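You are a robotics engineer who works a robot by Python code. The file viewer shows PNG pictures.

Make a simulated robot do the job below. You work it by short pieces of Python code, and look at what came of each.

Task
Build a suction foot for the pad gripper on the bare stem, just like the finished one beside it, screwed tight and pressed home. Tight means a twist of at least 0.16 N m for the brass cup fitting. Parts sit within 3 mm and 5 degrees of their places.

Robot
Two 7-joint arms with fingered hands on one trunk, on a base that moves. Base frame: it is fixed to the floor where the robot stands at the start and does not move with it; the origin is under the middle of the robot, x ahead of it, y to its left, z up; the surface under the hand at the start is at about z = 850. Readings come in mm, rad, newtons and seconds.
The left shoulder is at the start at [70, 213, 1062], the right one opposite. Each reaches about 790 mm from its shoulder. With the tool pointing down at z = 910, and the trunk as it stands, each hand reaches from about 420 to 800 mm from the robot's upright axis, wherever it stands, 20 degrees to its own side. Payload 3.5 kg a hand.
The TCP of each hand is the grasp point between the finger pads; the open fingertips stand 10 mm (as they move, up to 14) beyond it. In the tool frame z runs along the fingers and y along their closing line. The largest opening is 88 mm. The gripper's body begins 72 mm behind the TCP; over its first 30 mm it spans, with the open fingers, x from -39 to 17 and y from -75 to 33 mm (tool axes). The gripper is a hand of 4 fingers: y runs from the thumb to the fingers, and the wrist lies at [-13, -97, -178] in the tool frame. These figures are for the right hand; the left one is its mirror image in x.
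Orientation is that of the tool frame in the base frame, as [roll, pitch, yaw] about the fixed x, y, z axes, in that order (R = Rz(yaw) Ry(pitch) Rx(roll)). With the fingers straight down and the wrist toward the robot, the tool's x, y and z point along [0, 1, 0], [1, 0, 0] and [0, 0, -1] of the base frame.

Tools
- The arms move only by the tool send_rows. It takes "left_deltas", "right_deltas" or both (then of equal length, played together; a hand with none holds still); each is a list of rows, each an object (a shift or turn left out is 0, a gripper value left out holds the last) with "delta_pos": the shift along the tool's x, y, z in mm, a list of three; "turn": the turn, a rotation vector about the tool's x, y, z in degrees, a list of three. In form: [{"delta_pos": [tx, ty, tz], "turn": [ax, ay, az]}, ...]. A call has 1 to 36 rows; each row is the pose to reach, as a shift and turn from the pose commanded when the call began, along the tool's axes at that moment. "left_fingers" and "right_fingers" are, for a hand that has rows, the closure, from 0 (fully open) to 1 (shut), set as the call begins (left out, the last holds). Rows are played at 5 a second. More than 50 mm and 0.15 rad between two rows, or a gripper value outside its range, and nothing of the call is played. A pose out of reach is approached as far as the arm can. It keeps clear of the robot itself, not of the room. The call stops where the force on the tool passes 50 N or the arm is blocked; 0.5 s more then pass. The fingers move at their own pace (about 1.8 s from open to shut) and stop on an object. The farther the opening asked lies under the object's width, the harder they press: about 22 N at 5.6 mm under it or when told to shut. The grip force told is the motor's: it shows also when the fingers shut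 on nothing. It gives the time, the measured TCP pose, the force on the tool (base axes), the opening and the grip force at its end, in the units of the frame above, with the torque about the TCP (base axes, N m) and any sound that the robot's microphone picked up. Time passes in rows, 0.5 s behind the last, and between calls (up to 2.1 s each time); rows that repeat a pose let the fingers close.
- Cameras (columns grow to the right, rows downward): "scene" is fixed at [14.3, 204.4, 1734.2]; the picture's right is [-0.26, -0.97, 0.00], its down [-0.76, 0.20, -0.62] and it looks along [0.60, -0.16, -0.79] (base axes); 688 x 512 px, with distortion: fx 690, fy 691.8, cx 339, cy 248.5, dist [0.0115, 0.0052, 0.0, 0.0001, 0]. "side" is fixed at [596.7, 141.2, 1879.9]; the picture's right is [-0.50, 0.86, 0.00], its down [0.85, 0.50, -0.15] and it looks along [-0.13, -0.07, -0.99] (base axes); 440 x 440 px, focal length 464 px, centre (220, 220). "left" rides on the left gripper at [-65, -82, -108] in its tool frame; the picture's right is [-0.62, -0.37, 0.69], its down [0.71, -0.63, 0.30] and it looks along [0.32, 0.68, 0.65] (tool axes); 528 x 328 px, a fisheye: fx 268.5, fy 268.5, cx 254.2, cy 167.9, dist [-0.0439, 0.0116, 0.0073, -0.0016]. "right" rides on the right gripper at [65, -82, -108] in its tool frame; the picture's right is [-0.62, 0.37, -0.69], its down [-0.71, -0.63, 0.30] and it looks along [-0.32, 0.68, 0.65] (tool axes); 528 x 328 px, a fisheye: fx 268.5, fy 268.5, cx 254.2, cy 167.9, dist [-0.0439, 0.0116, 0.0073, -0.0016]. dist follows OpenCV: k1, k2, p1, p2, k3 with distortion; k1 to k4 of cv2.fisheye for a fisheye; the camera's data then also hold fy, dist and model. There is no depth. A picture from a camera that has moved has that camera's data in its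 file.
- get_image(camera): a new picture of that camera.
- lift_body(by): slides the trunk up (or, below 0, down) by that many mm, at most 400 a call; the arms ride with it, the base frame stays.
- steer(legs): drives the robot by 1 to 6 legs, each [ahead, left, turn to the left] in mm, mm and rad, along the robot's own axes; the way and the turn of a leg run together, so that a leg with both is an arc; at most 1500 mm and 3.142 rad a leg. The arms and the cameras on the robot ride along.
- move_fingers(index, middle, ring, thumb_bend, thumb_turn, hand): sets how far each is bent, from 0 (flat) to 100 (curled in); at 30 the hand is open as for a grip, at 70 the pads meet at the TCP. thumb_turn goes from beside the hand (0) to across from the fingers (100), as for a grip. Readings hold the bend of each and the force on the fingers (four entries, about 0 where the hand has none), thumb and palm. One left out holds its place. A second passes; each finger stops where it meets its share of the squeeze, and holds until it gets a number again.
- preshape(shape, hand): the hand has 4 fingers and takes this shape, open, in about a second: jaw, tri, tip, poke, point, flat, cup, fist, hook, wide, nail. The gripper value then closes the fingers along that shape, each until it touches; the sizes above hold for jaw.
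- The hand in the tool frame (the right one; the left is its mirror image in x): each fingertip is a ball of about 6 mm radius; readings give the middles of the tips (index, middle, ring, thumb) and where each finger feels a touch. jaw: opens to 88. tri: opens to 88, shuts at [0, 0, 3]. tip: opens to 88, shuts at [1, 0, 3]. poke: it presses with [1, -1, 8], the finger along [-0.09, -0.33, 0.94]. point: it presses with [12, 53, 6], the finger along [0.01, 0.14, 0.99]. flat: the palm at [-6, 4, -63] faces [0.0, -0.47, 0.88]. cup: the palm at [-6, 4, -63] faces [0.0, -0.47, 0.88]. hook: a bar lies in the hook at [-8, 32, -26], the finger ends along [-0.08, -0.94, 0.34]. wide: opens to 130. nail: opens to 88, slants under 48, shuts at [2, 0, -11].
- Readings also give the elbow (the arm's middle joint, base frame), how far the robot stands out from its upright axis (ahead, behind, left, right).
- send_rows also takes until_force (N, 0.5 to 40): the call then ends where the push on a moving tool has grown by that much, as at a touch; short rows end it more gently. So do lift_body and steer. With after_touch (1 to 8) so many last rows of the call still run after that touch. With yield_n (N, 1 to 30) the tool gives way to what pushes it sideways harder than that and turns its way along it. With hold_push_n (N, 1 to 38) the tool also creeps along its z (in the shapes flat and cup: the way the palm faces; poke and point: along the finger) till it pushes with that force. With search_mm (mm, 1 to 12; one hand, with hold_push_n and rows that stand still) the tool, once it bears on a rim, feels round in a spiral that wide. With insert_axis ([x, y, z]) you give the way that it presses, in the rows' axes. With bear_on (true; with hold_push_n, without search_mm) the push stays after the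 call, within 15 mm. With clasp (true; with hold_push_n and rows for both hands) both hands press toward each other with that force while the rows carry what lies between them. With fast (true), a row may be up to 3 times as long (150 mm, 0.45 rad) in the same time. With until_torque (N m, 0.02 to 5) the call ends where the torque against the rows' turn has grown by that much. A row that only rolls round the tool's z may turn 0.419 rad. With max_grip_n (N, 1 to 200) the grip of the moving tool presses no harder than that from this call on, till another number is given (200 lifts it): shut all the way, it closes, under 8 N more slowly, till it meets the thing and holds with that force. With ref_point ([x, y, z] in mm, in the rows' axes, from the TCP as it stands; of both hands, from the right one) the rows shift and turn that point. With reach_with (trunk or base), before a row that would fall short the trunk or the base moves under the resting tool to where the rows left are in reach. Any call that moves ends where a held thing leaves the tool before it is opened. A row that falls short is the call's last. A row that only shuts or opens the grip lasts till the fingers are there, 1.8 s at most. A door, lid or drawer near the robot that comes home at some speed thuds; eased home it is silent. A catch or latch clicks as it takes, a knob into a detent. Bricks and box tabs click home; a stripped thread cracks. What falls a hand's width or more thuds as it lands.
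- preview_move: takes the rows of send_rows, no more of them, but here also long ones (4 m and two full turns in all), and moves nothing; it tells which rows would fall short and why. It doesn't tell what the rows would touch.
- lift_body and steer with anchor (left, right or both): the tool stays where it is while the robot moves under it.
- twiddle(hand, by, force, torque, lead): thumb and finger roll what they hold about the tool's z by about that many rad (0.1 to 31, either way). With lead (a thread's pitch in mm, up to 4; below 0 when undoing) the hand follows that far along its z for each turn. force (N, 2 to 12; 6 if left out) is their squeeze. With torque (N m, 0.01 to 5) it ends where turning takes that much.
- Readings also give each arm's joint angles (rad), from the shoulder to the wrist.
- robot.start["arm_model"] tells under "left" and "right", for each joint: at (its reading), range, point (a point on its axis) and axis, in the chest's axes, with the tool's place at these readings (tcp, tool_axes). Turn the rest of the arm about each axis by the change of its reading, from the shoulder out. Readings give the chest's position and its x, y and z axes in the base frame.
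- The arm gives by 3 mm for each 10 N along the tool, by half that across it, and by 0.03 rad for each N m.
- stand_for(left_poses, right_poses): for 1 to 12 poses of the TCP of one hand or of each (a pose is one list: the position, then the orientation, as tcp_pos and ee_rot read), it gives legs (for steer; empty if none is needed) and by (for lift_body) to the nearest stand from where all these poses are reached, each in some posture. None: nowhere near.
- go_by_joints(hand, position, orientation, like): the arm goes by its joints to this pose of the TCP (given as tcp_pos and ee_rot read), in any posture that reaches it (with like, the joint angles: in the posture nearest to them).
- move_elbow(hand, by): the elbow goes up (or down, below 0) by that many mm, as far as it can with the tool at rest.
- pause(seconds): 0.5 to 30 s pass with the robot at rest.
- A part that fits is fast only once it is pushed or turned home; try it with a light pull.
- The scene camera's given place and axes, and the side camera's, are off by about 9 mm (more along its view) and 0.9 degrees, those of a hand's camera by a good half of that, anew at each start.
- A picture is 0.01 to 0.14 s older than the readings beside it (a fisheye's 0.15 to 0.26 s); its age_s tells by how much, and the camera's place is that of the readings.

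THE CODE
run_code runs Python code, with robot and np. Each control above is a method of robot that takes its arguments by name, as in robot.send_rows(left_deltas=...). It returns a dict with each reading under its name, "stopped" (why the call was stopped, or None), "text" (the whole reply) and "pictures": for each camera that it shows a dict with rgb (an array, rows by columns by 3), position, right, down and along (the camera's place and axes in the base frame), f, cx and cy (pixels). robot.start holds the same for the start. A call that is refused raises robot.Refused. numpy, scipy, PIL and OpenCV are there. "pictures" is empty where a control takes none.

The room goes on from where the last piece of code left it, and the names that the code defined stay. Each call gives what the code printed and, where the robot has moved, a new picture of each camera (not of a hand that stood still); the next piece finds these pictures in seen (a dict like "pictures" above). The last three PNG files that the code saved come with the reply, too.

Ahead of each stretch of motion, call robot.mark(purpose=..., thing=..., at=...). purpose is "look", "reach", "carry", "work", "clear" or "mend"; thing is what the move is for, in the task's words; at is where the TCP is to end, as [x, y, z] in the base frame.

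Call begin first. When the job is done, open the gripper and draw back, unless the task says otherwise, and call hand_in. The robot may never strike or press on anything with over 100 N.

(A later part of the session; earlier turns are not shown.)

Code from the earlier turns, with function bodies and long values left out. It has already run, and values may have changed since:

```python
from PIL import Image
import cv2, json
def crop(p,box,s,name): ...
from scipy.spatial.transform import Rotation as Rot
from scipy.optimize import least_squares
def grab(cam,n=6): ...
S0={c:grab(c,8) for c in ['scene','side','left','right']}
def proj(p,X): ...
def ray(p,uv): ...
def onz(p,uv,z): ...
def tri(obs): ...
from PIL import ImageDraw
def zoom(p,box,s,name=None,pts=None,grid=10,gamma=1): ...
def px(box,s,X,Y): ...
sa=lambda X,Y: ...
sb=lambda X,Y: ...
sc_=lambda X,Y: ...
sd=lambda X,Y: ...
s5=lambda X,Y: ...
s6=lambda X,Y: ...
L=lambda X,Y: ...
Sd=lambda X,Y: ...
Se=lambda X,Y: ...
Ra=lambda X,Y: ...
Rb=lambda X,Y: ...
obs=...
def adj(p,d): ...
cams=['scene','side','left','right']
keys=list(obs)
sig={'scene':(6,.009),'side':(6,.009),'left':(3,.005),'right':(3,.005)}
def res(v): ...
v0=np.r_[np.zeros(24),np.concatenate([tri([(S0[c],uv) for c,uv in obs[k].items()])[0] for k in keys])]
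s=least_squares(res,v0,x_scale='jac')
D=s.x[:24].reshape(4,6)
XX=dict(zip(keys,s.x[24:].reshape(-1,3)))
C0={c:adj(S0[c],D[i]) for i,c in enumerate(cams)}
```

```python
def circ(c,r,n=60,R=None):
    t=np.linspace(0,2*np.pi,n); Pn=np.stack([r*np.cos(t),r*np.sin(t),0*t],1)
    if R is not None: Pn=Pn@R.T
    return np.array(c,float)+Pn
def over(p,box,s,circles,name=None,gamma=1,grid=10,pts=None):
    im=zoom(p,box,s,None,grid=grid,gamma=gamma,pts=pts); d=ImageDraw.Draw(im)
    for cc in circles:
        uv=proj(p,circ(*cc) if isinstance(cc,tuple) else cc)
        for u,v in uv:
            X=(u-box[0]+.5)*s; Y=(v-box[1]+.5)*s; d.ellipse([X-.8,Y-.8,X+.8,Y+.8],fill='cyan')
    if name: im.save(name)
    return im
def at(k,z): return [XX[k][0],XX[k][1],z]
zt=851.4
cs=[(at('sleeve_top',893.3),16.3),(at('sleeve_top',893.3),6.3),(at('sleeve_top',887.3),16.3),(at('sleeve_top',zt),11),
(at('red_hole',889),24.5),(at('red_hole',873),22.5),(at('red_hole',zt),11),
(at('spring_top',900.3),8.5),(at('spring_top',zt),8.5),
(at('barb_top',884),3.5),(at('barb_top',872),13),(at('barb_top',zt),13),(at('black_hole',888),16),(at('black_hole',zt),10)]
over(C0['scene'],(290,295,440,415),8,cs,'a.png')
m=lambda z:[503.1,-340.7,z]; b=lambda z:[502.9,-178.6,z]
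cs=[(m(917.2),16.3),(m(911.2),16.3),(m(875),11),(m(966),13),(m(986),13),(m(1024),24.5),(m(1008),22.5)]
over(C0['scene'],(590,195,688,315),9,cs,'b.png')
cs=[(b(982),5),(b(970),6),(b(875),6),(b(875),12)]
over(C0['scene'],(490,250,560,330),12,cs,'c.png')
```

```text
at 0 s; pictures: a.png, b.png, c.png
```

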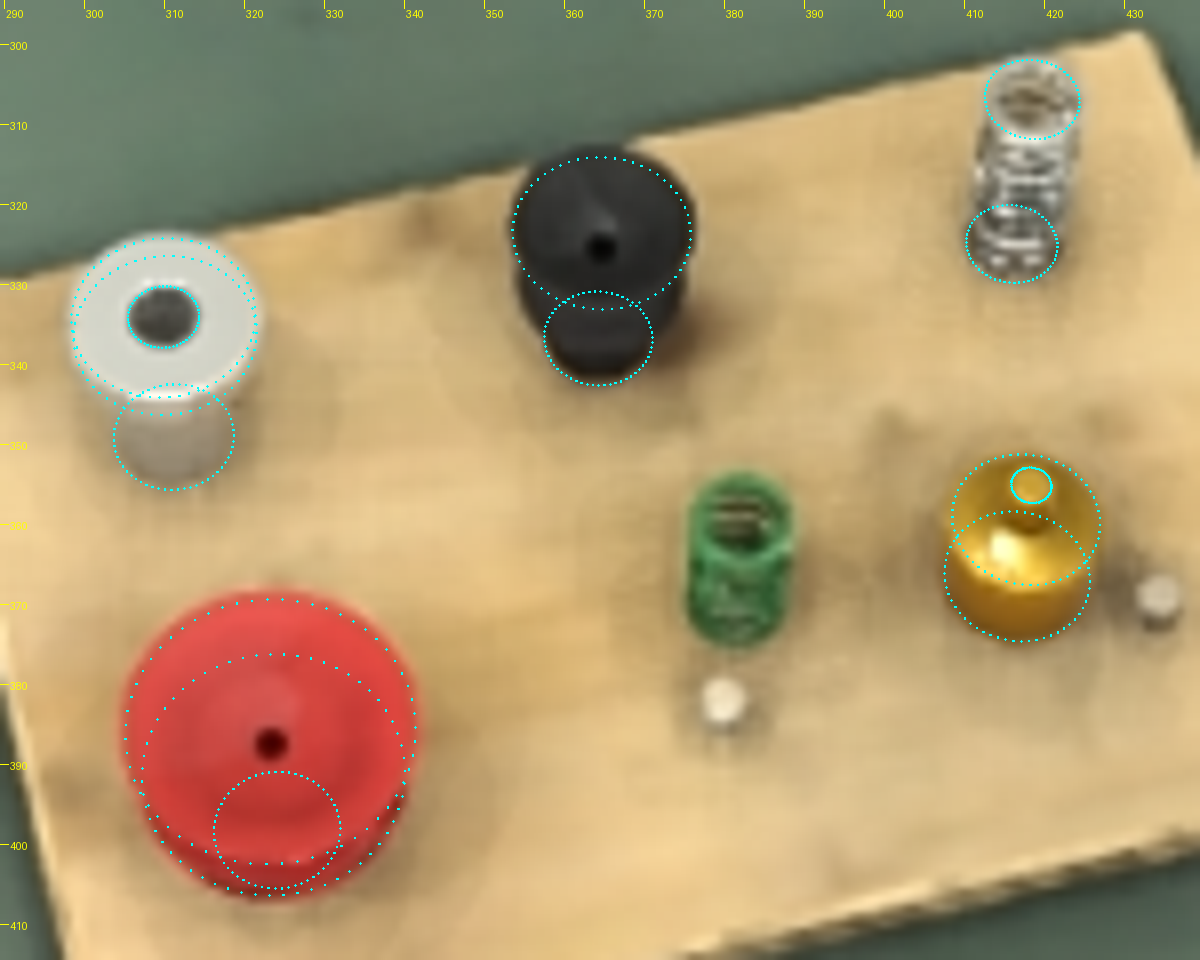

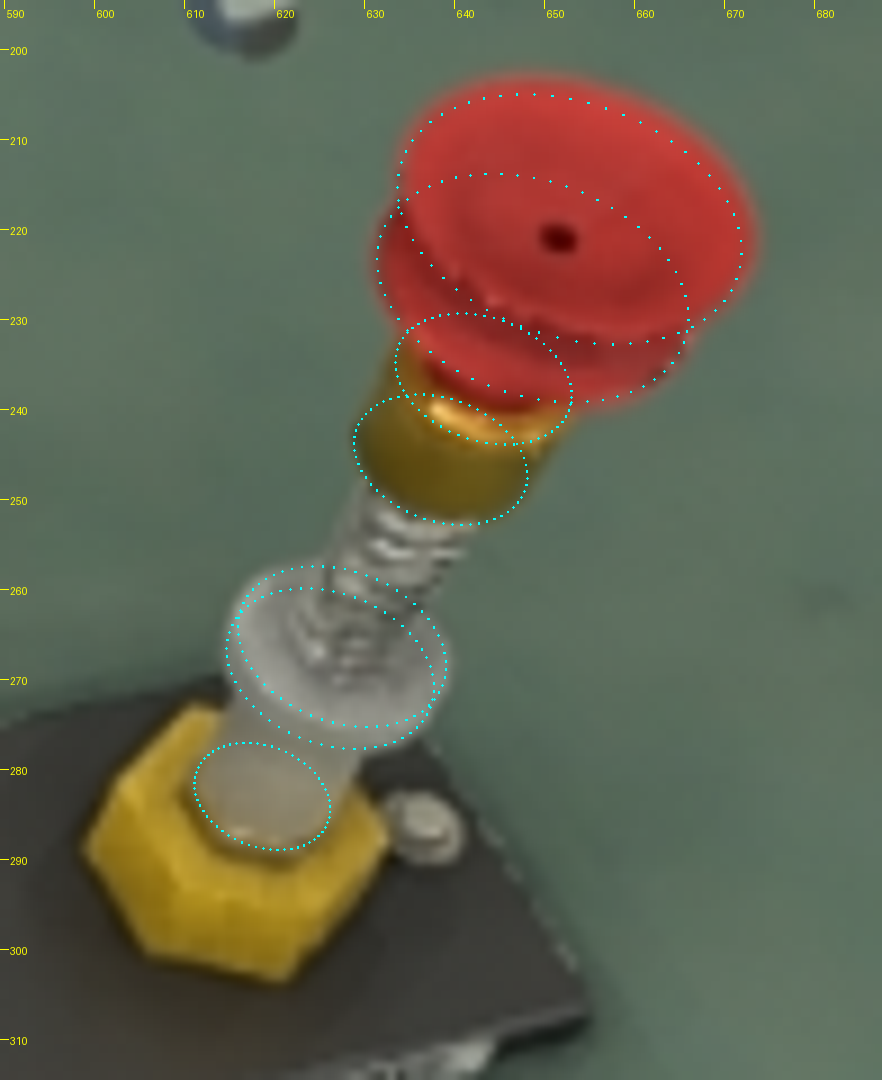

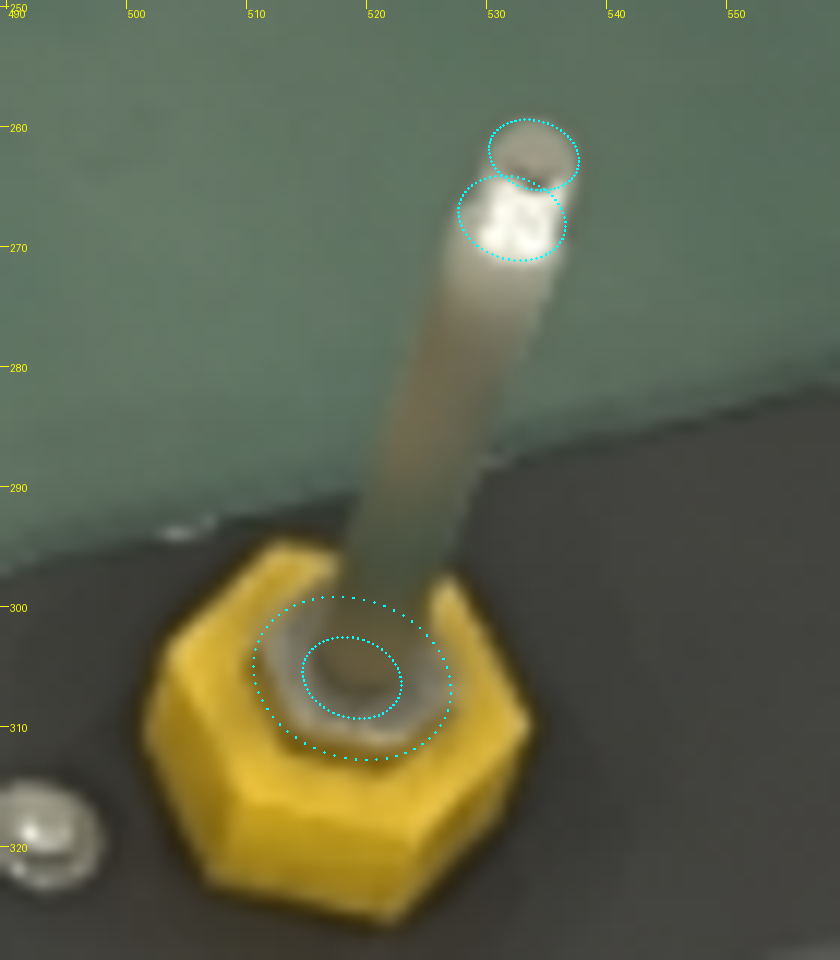

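```python
last=dict(robot.start)
def Rof(r,h='right'): return Rot.from_euler('xyz',r[h+'_ee_rot']).as_matrix()
def Tof(r,h='right'): return np.array(r[h+'_tcp_pos'],float)
def Rd(yaw=0): return Rot.from_euler('xyz',[np.pi,0,np.pi/2+np.radians(yaw)]).as_matrix()
def row(p0,R0,p,R):
    return {'delta_pos':[float(a) for a in R0.T@(np.array(p,float)-p0)],'turn':[float(a) for a in np.degrees(Rot.from_matrix(R0.T@R).as_rotvec())]}
p0,R0=Tof(last),Rof(last)
for name,p in [('sleeve',[524,133.5,893]),('sleeve up',[524,133.5,960]),('cup',[443,133.5,885]),('spring',[524,-27,890]),('brass',[458,-6,865]),('stem hi',[503,-179,1040]),('stem lo',[503,-179,920])]:
    for yaw in [0,20,40]:
        r=robot.preview_move(right_deltas=[row(p0,R0,p,Rd(yaw))])
        print(name,yaw,r['text'][:300].replace('\n',' | '))
```

```text
sleeve 0 every row is in reach | right fingertips at the last pose, as now bent (base frame): [[573.0, 139.0, 893.0], [574.0, 125.0, 892.0], [574.0, 111.0, 895.0], [474.0, 134.0, 893.0]]
sleeve 20 every row is in reach | right fingertips at the last pose, as now bent (base frame): [[568.0, 155.0, 893.0], [574.0, 143.0, 892.0], [578.0, 130.0, 895.0], [477.0, 117.0, 893.0]]
sleeve 40 every row is in reach | right fingertips at the last pose, as now bent (base frame): [[558.0, 169.0, 893.0], [568.0, 159.0, 892.0], [577.0, 149.0, 895.0], [485.0, 102.0, 893.0]]
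sleeve up 0 right hand would fall short: row 1 (row 1: the arm would meet the robot's body; short by 10.0 mm and 0.0 rad; the last pose is in reach with the trunk moved by 50.0 mm; with reach_with the robot looks for a place from which the rows are in reach) | right fingertips at the last pose, as now bent (base 
sleeve up 20 every row is in reach | right fingertips at the last pose, as now bent (base frame): [[568.0, 155.0, 960.0], [574.0, 143.0, 959.0], [578.0, 129.0, 962.0], [476.0, 117.0, 960.0]]
sleeve up 40 every row is in reach | right fingertips at the last pose, as now bent (base frame): [[558.0, 169.0, 960.0], [568.0, 159.0, 959.0], [577.0, 148.0, 962.0], [485.0, 102.0, 960.0]]
cup 0 every row is in reach | right fingertips at the last pose, as now bent (base frame): [[492.0, 139.0, 884.0], [493.0, 125.0, 883.0], [493.0, 111.0, 886.0], [393.0, 134.0, 885.0]]
cup 20 every row is in reach | right fingertips at the last pose, as now bent (base frame): [[487.0, 155.0, 884.0], [493.0, 143.0, 883.0], [497.0, 129.0, 886.0], [396.0, 117.0, 885.0]]
cup 40 every row is in reach | right fingertips at the last pose, as now bent (base frame): [[477.0, 169.0, 884.0], [487.0, 159.0, 883.0], [496.0, 148.0, 886.0], [404.0, 102.0, 885.0]]
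spring 0 every row is in reach | right fingertips at the last pose, as now bent (base frame): [[573.0, -21.0, 889.0], [574.0, -35.0, 888.0], [574.0, -49.0, 891.0], [474.0, -27.0, 890.0]]
spring 20 every row is in reach | right fingertips at the last pose, as now bent (base frame): [[568.0, -5.0, 889.0], [574.0, -18.0, 888.0], [579.0, -31.0, 891.0], [477.0, -44.0, 890.0]]
spring 40 every row is in reach | right fingertips at the last pose, as now bent (base frame): [[558.0, 9.0, 889.0], [568.0, -1.0, 888.0], [577.0, -12.0, 891.0], [485.0, -59.0, 890.0]]
brass 0 every row is in reach | right fingertips at the last pose, as now bent (base frame): [[507.0, -1.0, 864.0], [508.0, -15.0, 863.0], [508.0, -29.0, 866.0], [408.0, -6.0, 865.0]]
brass 20 every row is in reach | right fingertips at the last pose, as now bent (base frame): [[502.0, 16.0, 864.0], [508.0, 3.0, 863.0], [513.0, -10.0, 866.0], [411.0, -23.0, 865.0]]
brass 40 every row is in reach | right fingertips at the last pose, as now bent (base frame): [[492.0, 30.0, 864.0], [502.0, 20.0, 863.0], [511.0, 9.0, 866.0], [420.0, -38.0, 865.0]]
stem hi 0 every row is in reach | right fingertips at the last pose, as now bent (base frame): [[551.0, -174.0, 1039.0], [552.0, -188.0, 1038.0], [552.0, -202.0, 1041.0], [452.0, -179.0, 1040.0]]
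stem hi 20 every row is in reach | right fingertips at the last pose, as now bent (base frame): [[547.0, -157.0, 1039.0], [552.0, -170.0, 1038.0], [557.0, -183.0, 1041.0], [455.0, -196.0, 1040.0]]
stem hi 40 every row is in reach | right fingertips at the last pose, as now bent (base frame): [[537.0, -143.0, 1039.0], [546.0, -153.0, 1038.0], [555.0, -164.0, 1041.0], [464.0, -211.0, 1040.0]]
stem lo 0 every row is in reach | right fingertips at the last pose, as now bent (base frame): [[552.0, -174.0, 919.0], [553.0, -188.0, 918.0], [553.0, -202.0, 921.0], [453.0, -179.0, 920.0]]
stem lo 20 every row is in reach | right fingertips at the last pose, as now bent (base frame): [[547.0, -157.0, 919.0], [553.0, -170.0, 918.0], [558.0, -183.0, 921.0], [456.0, -196.0, 920.0]]
stem lo 40 every row is in reach | right fingertips at the last pose, as now bent (base frame): [[537.0, -143.0, 919.0], [547.0, -153.0, 918.0], [556.0, -164.0, 921.0], [465.0, -211.0, 920.0]]
at 0 s; pictures: scene, side
```

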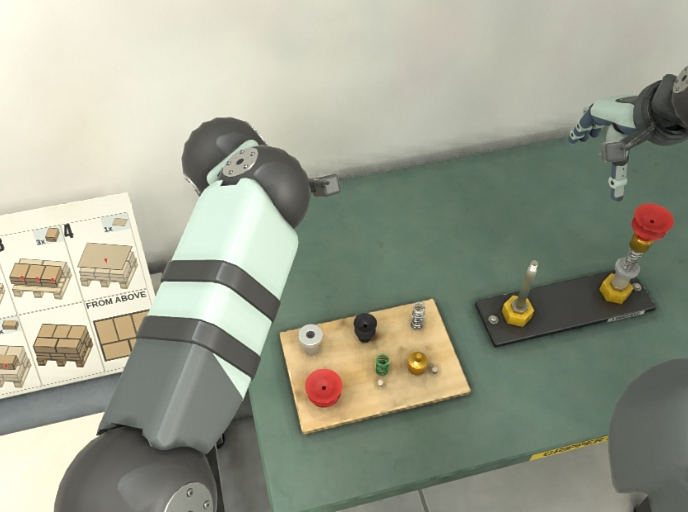

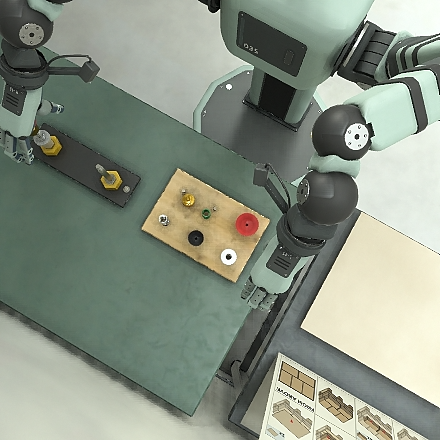

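```python
from scipy.spatial.transform import Slerp
from scipy.interpolate import CubicSpline
def show(r,h='right'):
    global last
    if h+'_tcp_pos' in r: last=r
    print('t',r.get('t'),'stopped',r.get('stopped'))
    for k in ['tcp_pos','ee_rot','contact_force','torque','gripper_width','grasp_force','finger forces','fingertips','bend']:
        print(' ',k,r.get(h+'_'+k))
    for l in r['text'].split('\n'):
        if not (l.startswith(('left_','right_','t:','trunk travel','robot x','stands out','chest'))): print('  |',l)
def path(pts,Rend=None,step=30,h='right',n=None,r=None,ease=True):
    r=r or last; p0,R0=Tof(r,h),Rof(r,h)
    W=np.array([p0]+[np.array(p,float) for p in pts]); 
    Q=W
    if len(W)>2:
        for it in range(4):
            N=[Q[0]]
            for i in range(len(Q)-1):
                a,b=Q[i],Q[i+1]
                if i>0: N.append(.75*a+.25*b)
                if i<len(Q)-2: N.append(.25*a+.75*b)
            N.append(Q[-1]); Q=np.array(N)
    s=np.r_[0,np.cumsum(np.linalg.norm(np.diff(Q,axis=0),axis=1))]
    Rend=R0 if Rend is None else Rend
    ang=Rot.from_matrix(R0.T@Rend).magnitude()
    k=1.35 if ease else 1
    n=n or int(max(1,np.ceil(k*s[-1]/step),np.ceil(k*ang/0.12)))
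    u=np.arange(1,n+1)/n
    if ease: u=0.3*u+0.7*(3*u**2-2*u**3)
    sl=Slerp([0,1],Rot.from_matrix([R0,Rend]))
    return [row(p0,R0,[np.interp(a*s[-1],s,Q[:,j]) for j in range(3)],sl(min(a,1)).as_matrix()) for a in u]
rr=path([[520,20,1110],[524,133.5,1010],[524,133.5,950]],Rd(20),step=42)
n=len(rr)
ll=path([[500,390,1164]],None,h='left',n=9); ll+= [ll[-1]]*(n-9)
print(n, robot.preview_move(right_deltas=rr,left_deltas=ll)['text'])
```

```text
15 every row is in reach
left fingertips at the last pose, as now bent (base frame): [[549.0, 386.0, 1163.0], [550.0, 400.0, 1162.0], [550.0, 414.0, 1165.0], [450.0, 391.0, 1164.0]]
right fingertips at the last pose, as now bent (base frame): [[568.0, 155.0, 950.0], [574.0, 143.0, 949.0], [578.0, 129.0, 952.0], [476.0, 117.0, 950.0]]
at 0 s; pictures: scene, side
```

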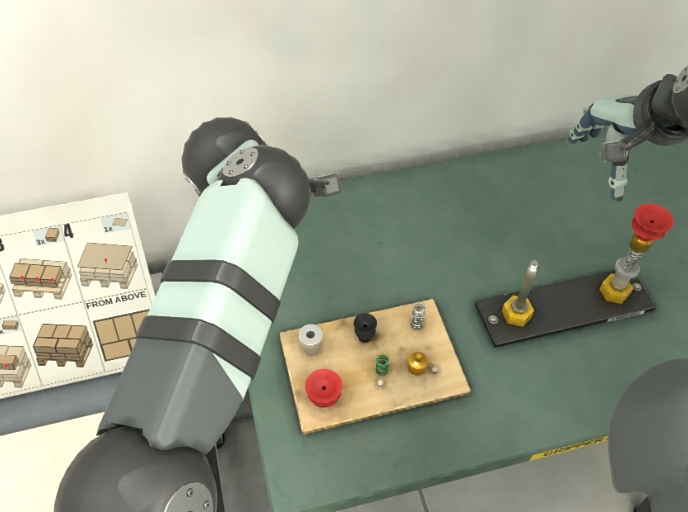

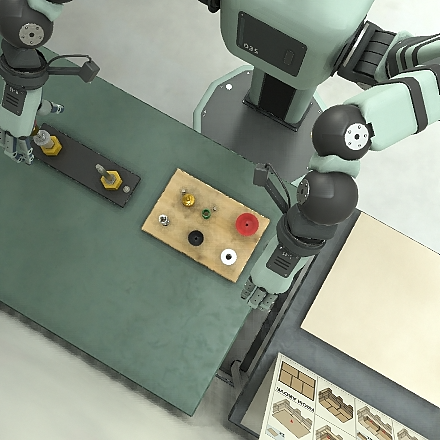

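```python
robot.mark(purpose='reach',thing='grey sleeve',at=[524,133.5,893])
r=robot.preshape(shape='tri',hand='right'); show(r)
r=robot.send_rows(right_deltas=rr,left_deltas=ll,right_fingers=0.3); show(r)
views=[('start',robot.start,S0['right'])]
V1=grab('right',6); views.append(('above sleeve',r,V1))
zoom(V1,(0,0,528,328),2,'a.png',grid=50)
```

```text
t 0.9 stopped None
  tcp_pos [514.6, -225.5, 1149.5]
  ee_rot [-3.139, 0.001, 1.57]
  contact_force [0.1, 0.2, -0.5]
  torque [0.04, -0.01, -0.01]
  gripper_width 86.3
  grasp_force 0.1
  finger forces [0.1, 0.1, 0.0, 0.0, 0.0, 0.1]
  fingertips [[6.9, 49.1, 2.9], [-7.2, 49.9, 2.4], [-21.1, -6.0, -44.8], [0.7, -49.4, 1.5]]
  bend [31.0, 30.0, 93.0, 30.0, 97.0]
t 5.1 stopped None
  tcp_pos [522.7, 134.3, 949.8]
  ee_rot [3.139, 0.002, 1.915]
  contact_force [-0.6, 0.7, -0.2]
  torque [-0.03, 0.01, 0.0]
  gripper_width 63.4
  grasp_force 0.2
  finger forces [0.0, 0.0, 0.1, 0.0, 0.0, 0.0]
  fingertips [[6.4, 37.0, 3.4], [-6.8, 36.6, 2.9], [-20.9, -6.1, -45.9], [0.2, -38.2, 3.3]]
  bend [42.0, 42.0, 95.0, 41.0, 99.0]
  | left joints allow a turn about the tool's z of: [1.047, -1.571]
  | right joints allow a turn about the tool's z of: [0.175, -1.745]
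at 5 s; pictures: scene, right, left, side, a.png
```

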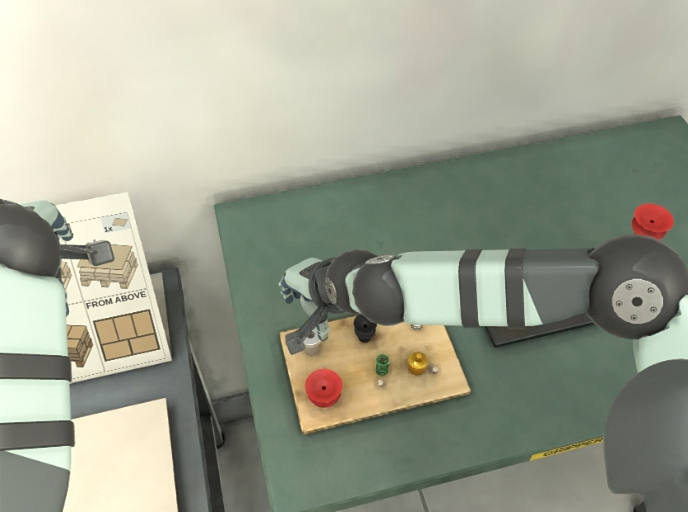

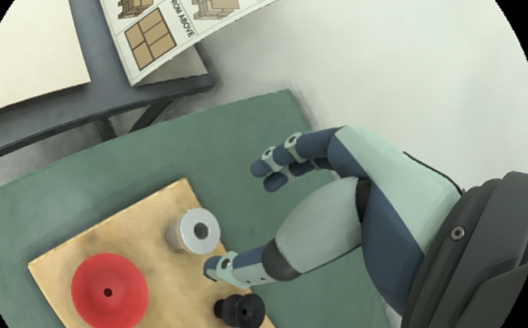

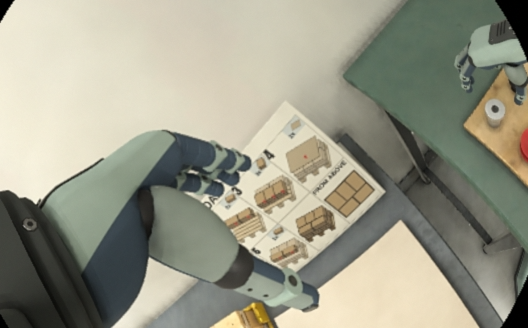

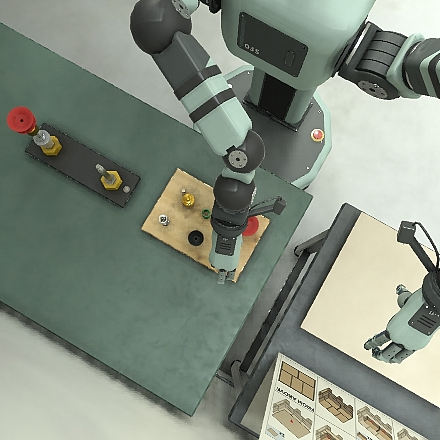

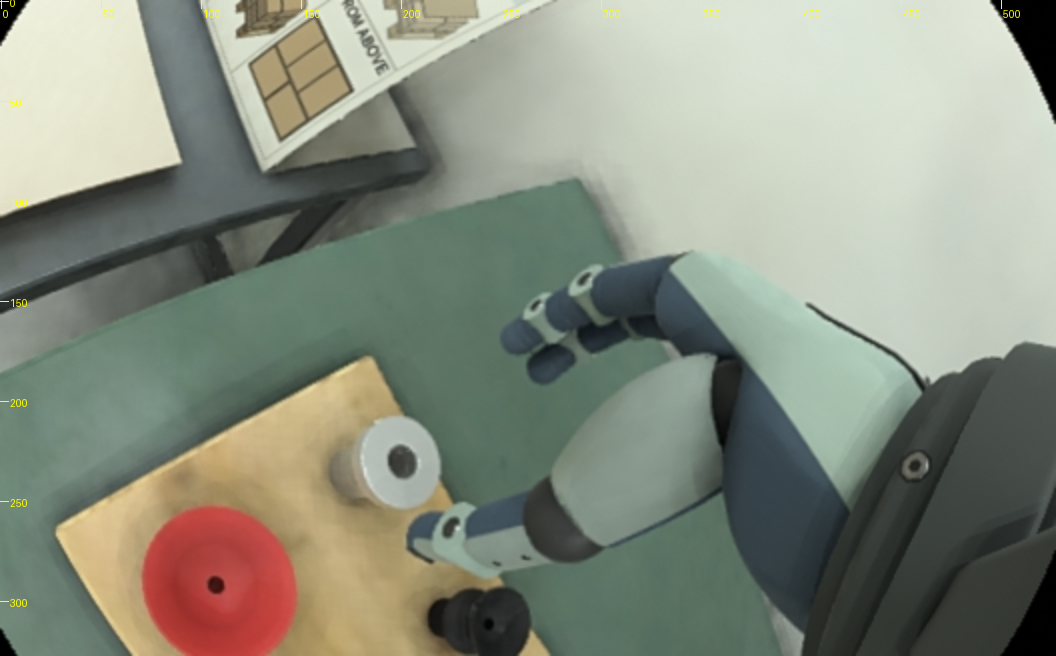

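```python
print({k:v for k,v in V1.items() if k!='rgb'})
print(Tof(r)+Rof(r)@np.array([65,-82,-108]))
tips=Tof(r)+np.array(r['right_fingertips'])@Rof(r).T
zoom(V1,(150,140,300,290),7,'a.png',pts=list(proj(V1,tips))+list(proj(V1,[XX['sleeve_top'],XX['tray_fl']])))
zoom(V1,(20,230,280,328),5,'b.png',pts=list(proj(V1,[XX['red_hole'],XX['black_hole'],XX['tray_nl']])))
V1s=grab('side',6); V1l=grab('left',6)
zoom(V1s,(0,95,130,205),8,'c.png')
```

```text
{'position': array([ 425. ,  168.9, 1057. ]), 'right': array([ 0.5548, -0.4592,  0.6938]), 'down': array([-0.3512, -0.8852, -0.3051]), 'along': array([ 0.7543, -0.0744, -0.6523]), 'f': 268.5, 'cx': 254.2, 'cy': 167.9, 'fy': 268.5, 'dist': array([-0.0439,  0.0116,  0.0073, -0.0016]), 'model': 'fisheye', 'age_s': 0.184}
[ 423.23966383  167.92513548 1057.45682418]
at 5 s; pictures: a.png, b.png, c.png
```

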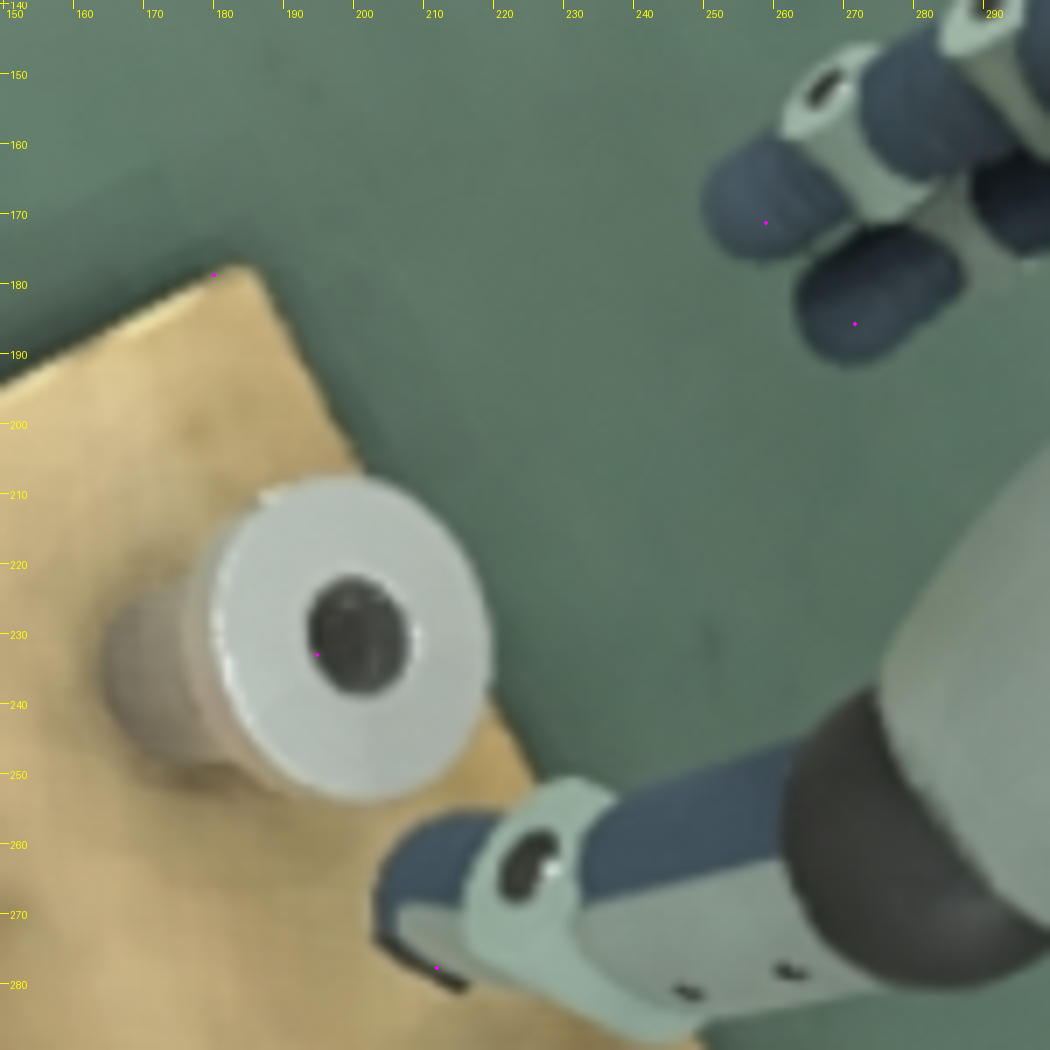

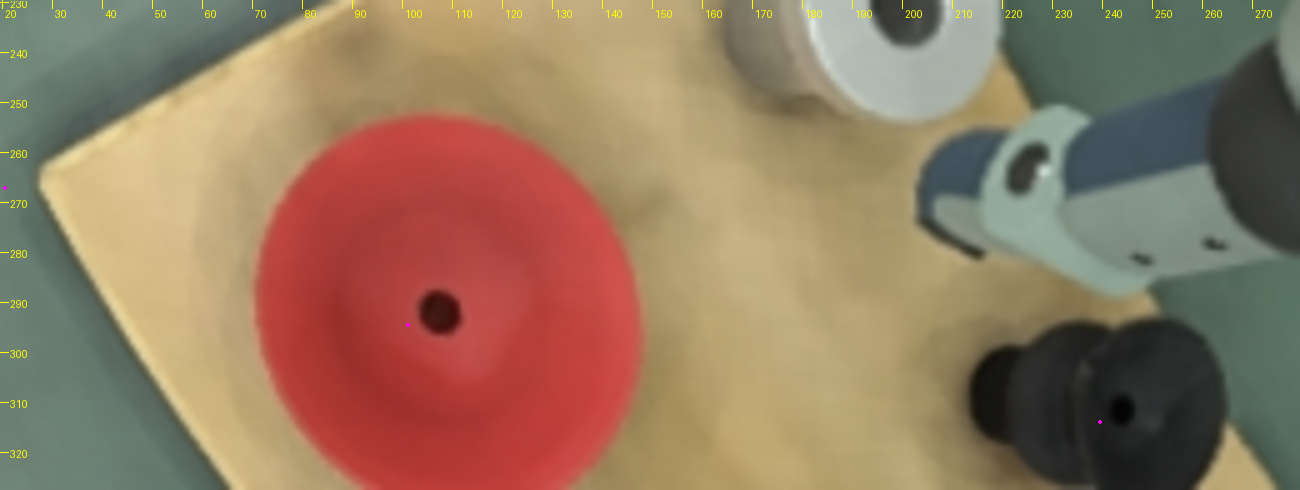

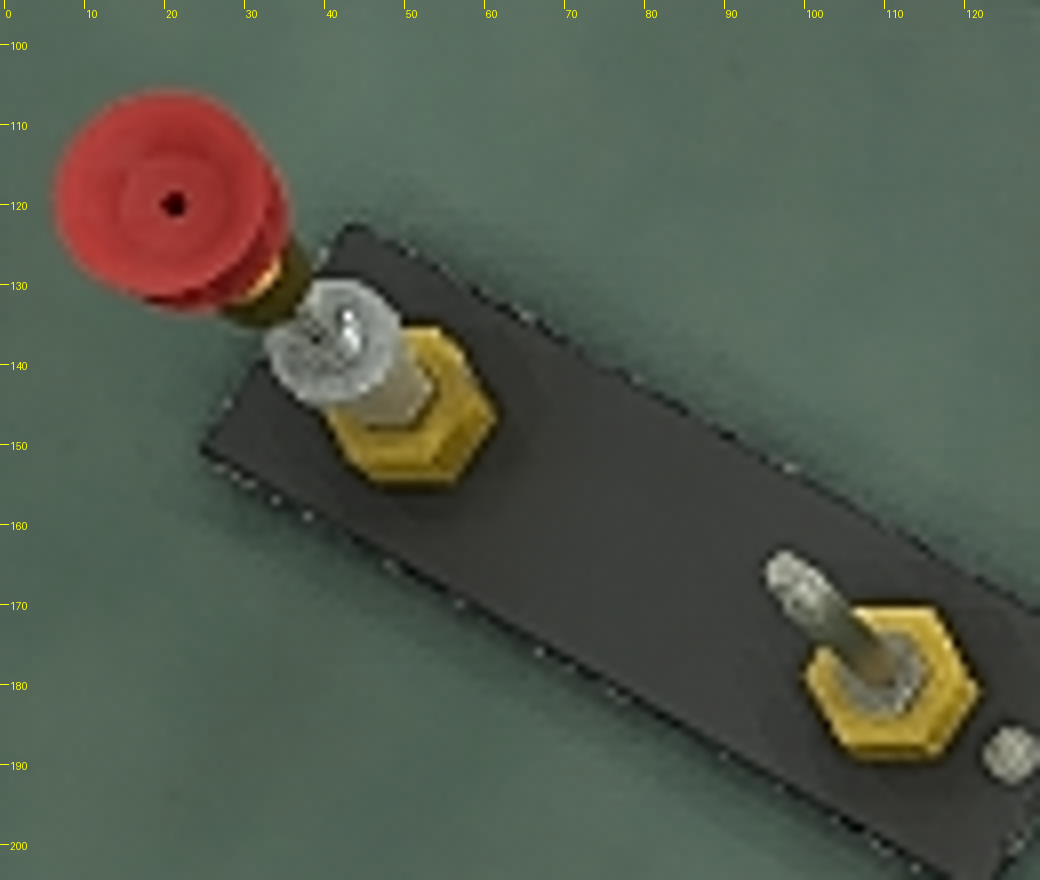

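```python
A=lambda X,Y:px((150,140),7,X,Y); B=lambda X,Y:px((20,230),5,X,Y); Cc=lambda X,Y:px((0,95),8,X,Y)
VIEW={'scene':S0['scene'],'side':S0['side'],'left':S0['left'],'right':S0['right'],'r1':V1}
CAM={'scene':'scene','side':'side','left':'left','right':'right','r1':'right'}
obs['sleeve_top']['r1']=A(358,636); obs['red_hole']['r1']=B(440,312); obs['black_hole']['r1']=B(1121,410)
obs['tray_fl']['r1']=A(252,266); obs['tray_nl']['r1']=B(38,183); obs['model_hole']['side']=Cc(174,204)
TIP=[('r1',tips[0],A(762,202),1.5),('r1',tips[1],A(853,305),1.5),('r1',tips[3],A(462,897),3)]
def cadj(p,d,e=None):
    M=np.stack([p['right'],p['down'],p['along']],1); U,_,Vt=np.linalg.svd(M); M=U@Vt
    q=dict(p); pos=p['position']+M@d[:3]; M=M@Rot.from_rotvec(d[3:]).as_matrix()
    if e is not None: pos=pos+e[:3]; M=Rot.from_rotvec(e[3:]).as_matrix()@M
    q['position']=pos; q['right'],q['down'],q['along']=M.T
    return q
def BA(verbose=True,tipw=1):
    global XX,CC,MD
    keys=list(obs); hv=[v for v in VIEW if CAM[v]=='right']
    def un(v):
        D=v[:24].reshape(4,6); E=v[24:24+6*len(hv)].reshape(-1,6); X=v[24+6*len(hv):].reshape(-1,3)
        C={w:cadj(VIEW[w],D[cams.index(CAM[w])],E[hv.index(w)] if w in hv else None) for w in VIEW}
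        return D,E,X,C
    def res(v):
        D,E,X,C=un(v); out=[]
        for i,c in enumerate(cams): out+=list(D[i,:3]/sig[c][0])+list(D[i,3:]/sig[c][1])
        for e in E: out+=list(e[:3]/.4)+list(e[3:]/.0012)
        for j,k in enumerate(keys):
            for c,uv in obs[k].items(): out+=list((proj(C[c],X[j])[0]-uv)/(.6 if k.startswith(('tray','plate')) else .3))
        z=[X[keys.index(k)][2] for k in ['tray_fl','tray_fr','tray_nl','tray_nr']]
        out+=list((np.array(z)-np.mean(z))/.5)
        for w,Xt,uv,sg in TIP: out+=list(tipw*(proj(C[w],Xt)[0]-uv)/sg)
        return np.array(out)
    v0=np.r_[np.zeros(24+6*len(hv)),np.concatenate([XX[k] if k in XX else tri([(VIEW[c],uv) for c,uv in obs[k].items()])[0] for k in keys])]
    s=least_squares(res,v0,x_scale='jac'); D,E,X,C=un(s.x)
    cov=np.linalg.inv(s.jac.T@s.jac); sd_=np.sqrt(np.diag(cov))
    XX=dict(zip(keys,X)); CC=C; MD=dict(zip(cams,D))
    if verbose:
        np.set_printoptions(suppress=True,linewidth=200)
        print(D.round(4),'\n',E.round(4),'\nsd right',sd_[18:24].round(4),'rms',np.sqrt(np.mean(s.fun**2)))
        for j,k in enumerate(keys): print(k,XX[k].round(1),sd_[24+6*len(hv)+3*j:][:3].round(1),{c:np.round(proj(C[c],XX[k])[0]-uv,1).tolist() for c,uv in obs[k].items()})
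        for w,Xt,uv,sg in TIP: print('tip',w,(proj(C[w],Xt)[0]-uv).round(1))
BA(tipw=0); BA()
```

```text
[[-7.8616 -1.3415  4.0518  0.0052 -0.015   0.0002]
 [ 4.2923 -0.6061  3.8116 -0.0042  0.0088  0.0085]
 [ 0.0944 -2.7941  1.9511  0.0027 -0.0015 -0.0036]
 [-0.0558  0.0008 -3.1629 -0.0023 -0.0025  0.0019]] 
 [[ 0.0548 -0.0738  0.0313 -0.0001 -0.0001 -0.0003]
 [-0.1194  0.0555  0.0044  0.0001  0.0003  0.0002]] 
sd right [1.982  1.9244 2.1492 0.0035 0.003  0.0022] rms 0.42185087352706585
sleeve_top [524.6 133.4 897.5] [2.3 2.  2.4] {'scene': [-0.2, -0.1], 'left': [-0.1, -0.1], 'side': [0.0, -0.0], 'r1': [-0.0, 0.2]}
red_hole [444.6 133.5 887.3] [2.2 1.9 2.5] {'scene': [0.0, 0.0], 'left': [-0.0, 0.1], 'side': [0.0, 0.2], 'r1': [0.0, 0.0]}
black_hole [524.5  53.1 887. ] [2.3 2.  2.3] {'scene': [0.1, 0.1], 'left': [0.2, 0.1], 'side': [0.0, 0.1], 'right': [-0.0, 0.1], 'r1': [0.1, -0.1]}
spring_top [524.4 -26.6 903.9] [2.3 2.1 2.4] {'scene': [0.0, -0.0], 'left': [0.1, 0.1], 'side': [-0.0, 0.1], 'right': [0.0, -0.0]}
green_top [466.3  44.2 886. ] [2.2 2.  2.6] {'scene': [0.1, -0.1], 'left': [-0.2, 0.2], 'side': [-0.1, -0.2]}
barb_top [458.5  -5.6 887.8] [2.2 2.  2.5] {'scene': [-0.0, 0.1], 'left': [-0.1, -0.2], 'side': [0.2, -0.1]}
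peg1 [444.6  53.2 863.8] [2.2 2.  2.6] {'scene': [0.0, 0.0], 'left': [0.0, -0.1], 'side': [0.1, 0.0]}
peg2 [444.6 -26.5 863.9] [2.3 2.  2.7] {'scene': [0.0, -0.0], 'side': [0.0, 0.0]}
tray_fl [564.3 172.6 855.8] [2.6 2.2 2.6] {'scene': [-0.0, 0.1], 'left': [-0.0, -0.1], 'side': [-0.6, 0.1], 'r1': [-0.3, -0.1]}
tray_fr [563.5 -66.2 855.6] [2.6 2.2 2.6] {'scene': [-0.0, 0.1], 'left': [-0.1, -0.2], 'side': [-0.3, -0.2], 'right': [-0.2, -0.3]}
tray_nl [404.3 172.5 855.6] [2.1 2.  2.6] {'scene': [0.3, -0.6], 'left': [0.4, -0.1], 'side': [0.1, -0.2], 'r1': [-0.4, -0.3]}
tray_nr [405.3 -66.2 855.8] [2.3 2.1 2.6] {'scene': [0.0, 0.2], 'side': [-0.2, 0.3]}
stem_top [ 503.2 -176.8  984.9] [2.3 2.1 2.4] {'scene': [-0.1, 0.1], 'side': [0.1, -0.2], 'right': [0.2, -0.1]}
screwL [ 503.6 -139.6  859.3] [2.5 2.1 2.7] {'scene': [-0.1, -0.1], 'side': [0.2, -0.0], 'right': [0.1, 0.1]}
plate_fl [ 542.4 -127.8  854.8] [2.6 2.2 3.2] {'scene': [-0.1, 0.3], 'side': [-0.7, -0.2], 'right': [-0.2, -0.3]}
plate_nl [ 465.3 -128.   852.2] [2.5 2.1 3.1] {'scene': [-0.2, 0.0], 'side': [-0.3, -0.1], 'right': [-0.1, 0.0]}
model_hole [ 503.2 -338.1 1021.9] [2.5 2.5 2.7] {'scene': [-0.0, -0.0], 'right': [0.0, 0.1], 'side': [0.0, 0.1]}
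model_flange [ 503.  -337.4  921. ] [2.6 2.5 3. ] {'scene': [0.1, -0.1], 'right': [-0.2, 0.1], 'side': [-0.0, 0.2]}
tip r1 [1.5 2.3]
tip r1 [1.  1.8]
tip r1 [-1.5  7.1]
[[-7.3155 -0.9302  3.7392  0.0053 -0.0139  0.0004]
 [ 4.3505 -1.7202  4.2514 -0.0032  0.0084  0.0093]
 [ 0.6331 -2.9148  0.5028  0.003   0.     -0.0035]
 [ 0.3308  1.3183 -4.7468 -0.0028 -0.0018  0.002 ]] 
 [[ 0.0739 -0.0733  0.022  -0.0001 -0.0001 -0.0003]
 [-0.1629  0.0268  0.0296  0.0001  0.0003  0.0001]] 
sd right [0.8613 0.9105 1.9029 0.0034 0.0029 0.0021] rms 0.4436923028074951
sleeve_top [523.  132.  898.7] [1.7 0.7 1.8] {'scene': [-0.2, -0.1], 'left': [-0.1, -0.1], 'side': [0.0, -0.1], 'r1': [-0.0, 0.1]}
red_hole [443.1 132.2 888.6] [1.5 0.7 2. ] {'scene': [0.0, 0.0], 'left': [-0.0, 0.1], 'side': [0.0, 0.2], 'r1': [0.0, 0.0]}
black_hole [522.9  51.9 888.3] [1.7 0.9 1.8] {'scene': [0.0, 0.1], 'left': [0.2, 0.1], 'side': [0.0, 0.1], 'right': [-0.0, 0.1], 'r1': [0.1, -0.1]}
spring_top [522.7 -27.7 905.2] [1.7 1.  1.9] {'scene': [0.0, -0.0], 'left': [0.1, 0.1], 'side': [-0.0, 0.2], 'right': [0.0, -0.0]}
green_top [464.8  43.  887.3] [1.6 0.9 2.1] {'scene': [0.1, -0.1], 'left': [-0.2, 0.2], 'side': [-0.1, -0.2]}
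barb_top [456.9  -6.7 889.1] [1.6 1.  2.1] {'scene': [-0.0, 0.1], 'left': [-0.1, -0.2], 'side': [0.2, -0.1]}
peg1 [443.1  52.  865.2] [1.6 0.9 2.2] {'scene': [0.0, 0.0], 'left': [0.0, -0.1], 'side': [0.1, 0.0]}
peg2 [442.9 -27.6 865.3] [1.7 1.  2.3] {'scene': [0.0, -0.0], 'side': [0.0, 0.0]}
tray_fl [562.7 171.2 857.2] [1.9 0.8 2. ] {'scene': [-0.0, 0.1], 'left': [-0.1, -0.1], 'side': [-0.6, 0.1], 'r1': [-0.3, -0.0]}
tray_fr [561.7 -67.2 857. ] [1.9 1.2 2. ] {'scene': [-0.0, 0.2], 'left': [-0.1, -0.2], 'side': [-0.3, -0.2], 'right': [-0.2, -0.2]}
tray_nl [402.9 171.1 856.9] [1.5 0.8 2. ] {'scene': [0.3, -0.6], 'left': [0.4, -0.1], 'side': [0.1, -0.2], 'r1': [-0.4, -0.3]}
tray_nr [403.8 -67.2 857.1] [1.7 1.2 2.1] {'scene': [0.0, 0.3], 'side': [-0.2, 0.3]}
stem_top [ 501.5 -177.6  986.1] [1.6 1.1 2. ] {'scene': [-0.1, 0.1], 'side': [0.1, -0.2], 'right': [0.2, -0.1]}
screwL [ 501.8 -140.6  860.7] [1.8 1.2 2.2] {'scene': [-0.1, -0.1], 'side': [0.2, 0.0], 'right': [0.1, 0.1]}
plate_fl [ 540.6 -128.8  856.3] [2.  1.3 2.8] {'scene': [-0.1, 0.2], 'side': [-0.7, -0.2], 'right': [-0.2, -0.2]}
plate_nl [ 463.5 -128.9  853.7] [1.8 1.3 2.8] {'scene': [-0.2, 0.0], 'side': [-0.3, -0.1], 'right': [-0.1, 0.0]}
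model_hole [ 501.3 -338.7 1023.1] [1.8 1.9 2.4] {'scene': [-0.0, -0.0], 'right': [0.0, 0.0], 'side': [0.0, 0.1]}
model_flange [ 501.1 -338.   922.4] [1.9 1.8 2.6] {'scene': [0.1, -0.1], 'right': [-0.2, 0.1], 'side': [-0.0, 0.2]}
tip r1 [0.7 0.1]
tip r1 [ 0.1 -0.5]
tip r1 [-2.1  3.4]
at 5 s; pictures: none, as the robot has not moved
```

```python
r=robot.send_rows(right_deltas=path([[523.6,132.5,897.5]],Rd(20),step=16)); show(r)
V2=grab('right',6); r2=r
def cam(p): return cadj(p,MD['right'])
def tipsw(r): return Tof(r)+np.array(r['right_fingertips'])@Rof(r).T
tp=tipsw(r)
over(cam(V2),(170,140,320,290),7,[(XX['sleeve_top'],17),(XX['sleeve_top'],6.5),(XX['sleeve_top']-[0,0,6],17),(XX['sleeve_top']-[0,0,41],10.5)],'a.png',pts=proj(cam(V2),tp))
```

```text
t 7.1 stopped None
  tcp_pos [523.5, 131.6, 898.1]
  ee_rot [-3.14, 0.001, 1.925]
  contact_force [-0.4, 1.5, -0.4]
  torque [-0.02, 0.03, 0.03]
  gripper_width 63.4
  grasp_force 0.1
  finger forces [0.0, 0.0, 0.1, 0.0, 0.1, 0.0]
  fingertips [[6.4, 37.0, 3.4], [-6.8, 36.6, 2.9], [-20.9, -6.1, -45.9], [0.2, -38.2, 3.3]]
  bend [42.0, 42.0, 95.0, 41.0, 99.0]
  | right joints allow a turn about the tool's z of: [0.175, -1.745]
at 7 s; pictures: scene, right, side, a.png
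```

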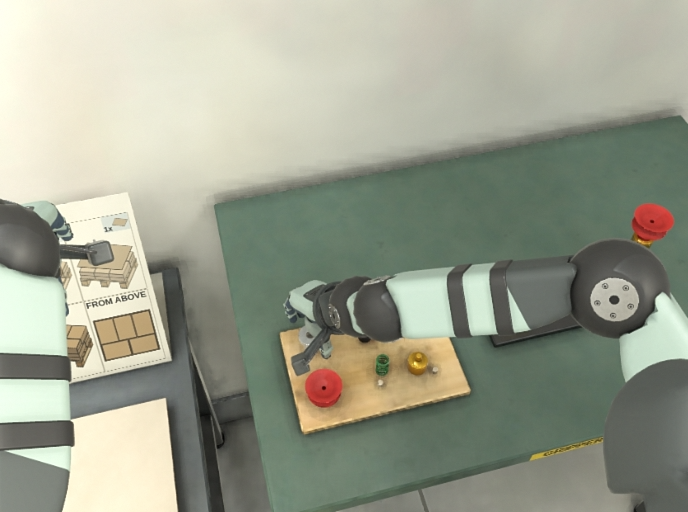

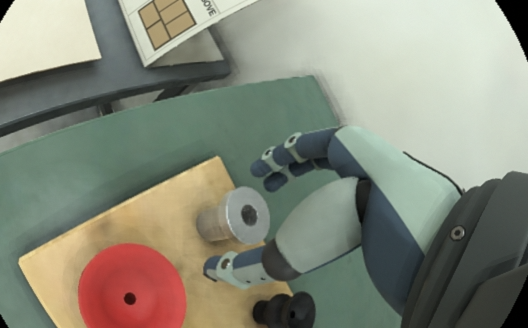

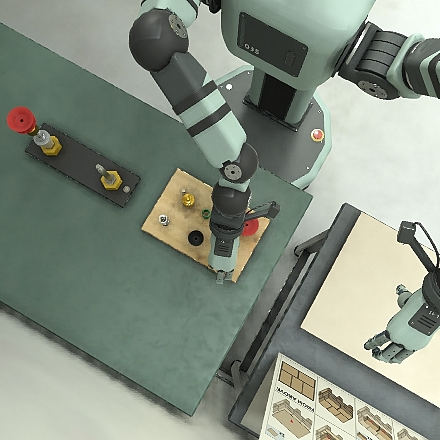

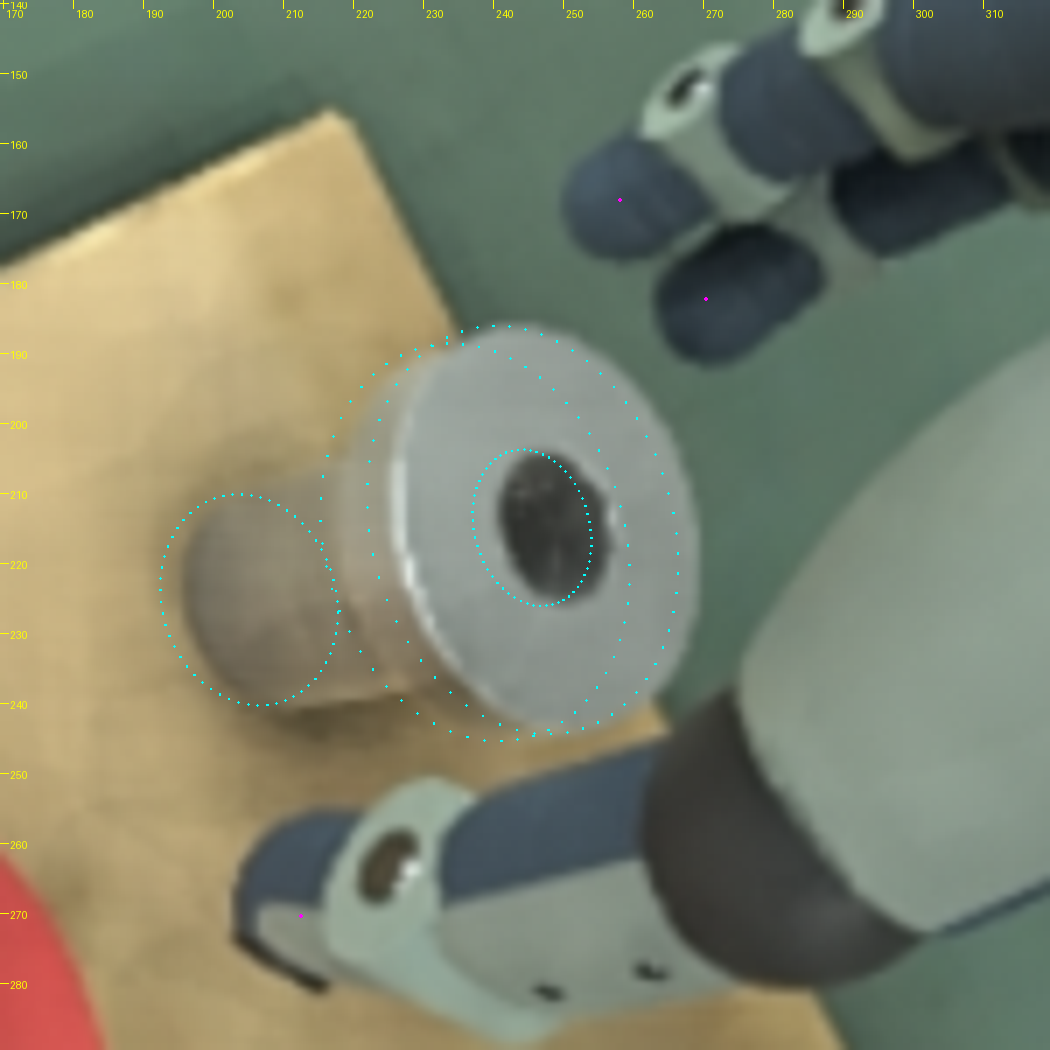

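```python
def mount(r,p):
    R=Rof(r); return (R.T@(p['position']-Tof(r))).round(2),(R.T@p['along']).round(4),(R.T@p['right']).round(4)
print(mount(robot.start,S0['right']),mount(robot.start,robot.start['pictures']['right'])); print(mount(views[1][1],V1),mount(views[1][1],views[1][1]['pictures']['right']) if 'right' in views[1][1]['pictures'] else None); print(mount(r2,V2), r2['pictures'].keys()); print(mount(r2,seen['right']))
zoom(V2,(10,230,330,328),4,'b.png')
```

```text
(array([  65.43,  -80.93, -106.66]), array([-0.3234,  0.6845,  0.6536]), array([-0.6207,  0.3678, -0.6923])) (array([  65.43,  -80.93, -106.66]), array([-0.3234,  0.6845,  0.6536]), array([-0.6207,  0.3678, -0.6923]))
(array([  65.32,  -80.02, -107.54]), array([-0.3233,  0.6833,  0.6547]), array([-0.6209,  0.3691, -0.6916])) None
(array([  65.62,  -80.46, -107.74]), array([-0.3268,  0.6839,  0.6522]), array([-0.6181,  0.3674, -0.695 ])) dict_keys([])
(array([  65.62,  -80.46, -107.74]), array([-0.3268,  0.6839,  0.6522]), array([-0.6181,  0.3674, -0.695 ]))
at 7 s; pictures: b.png
```

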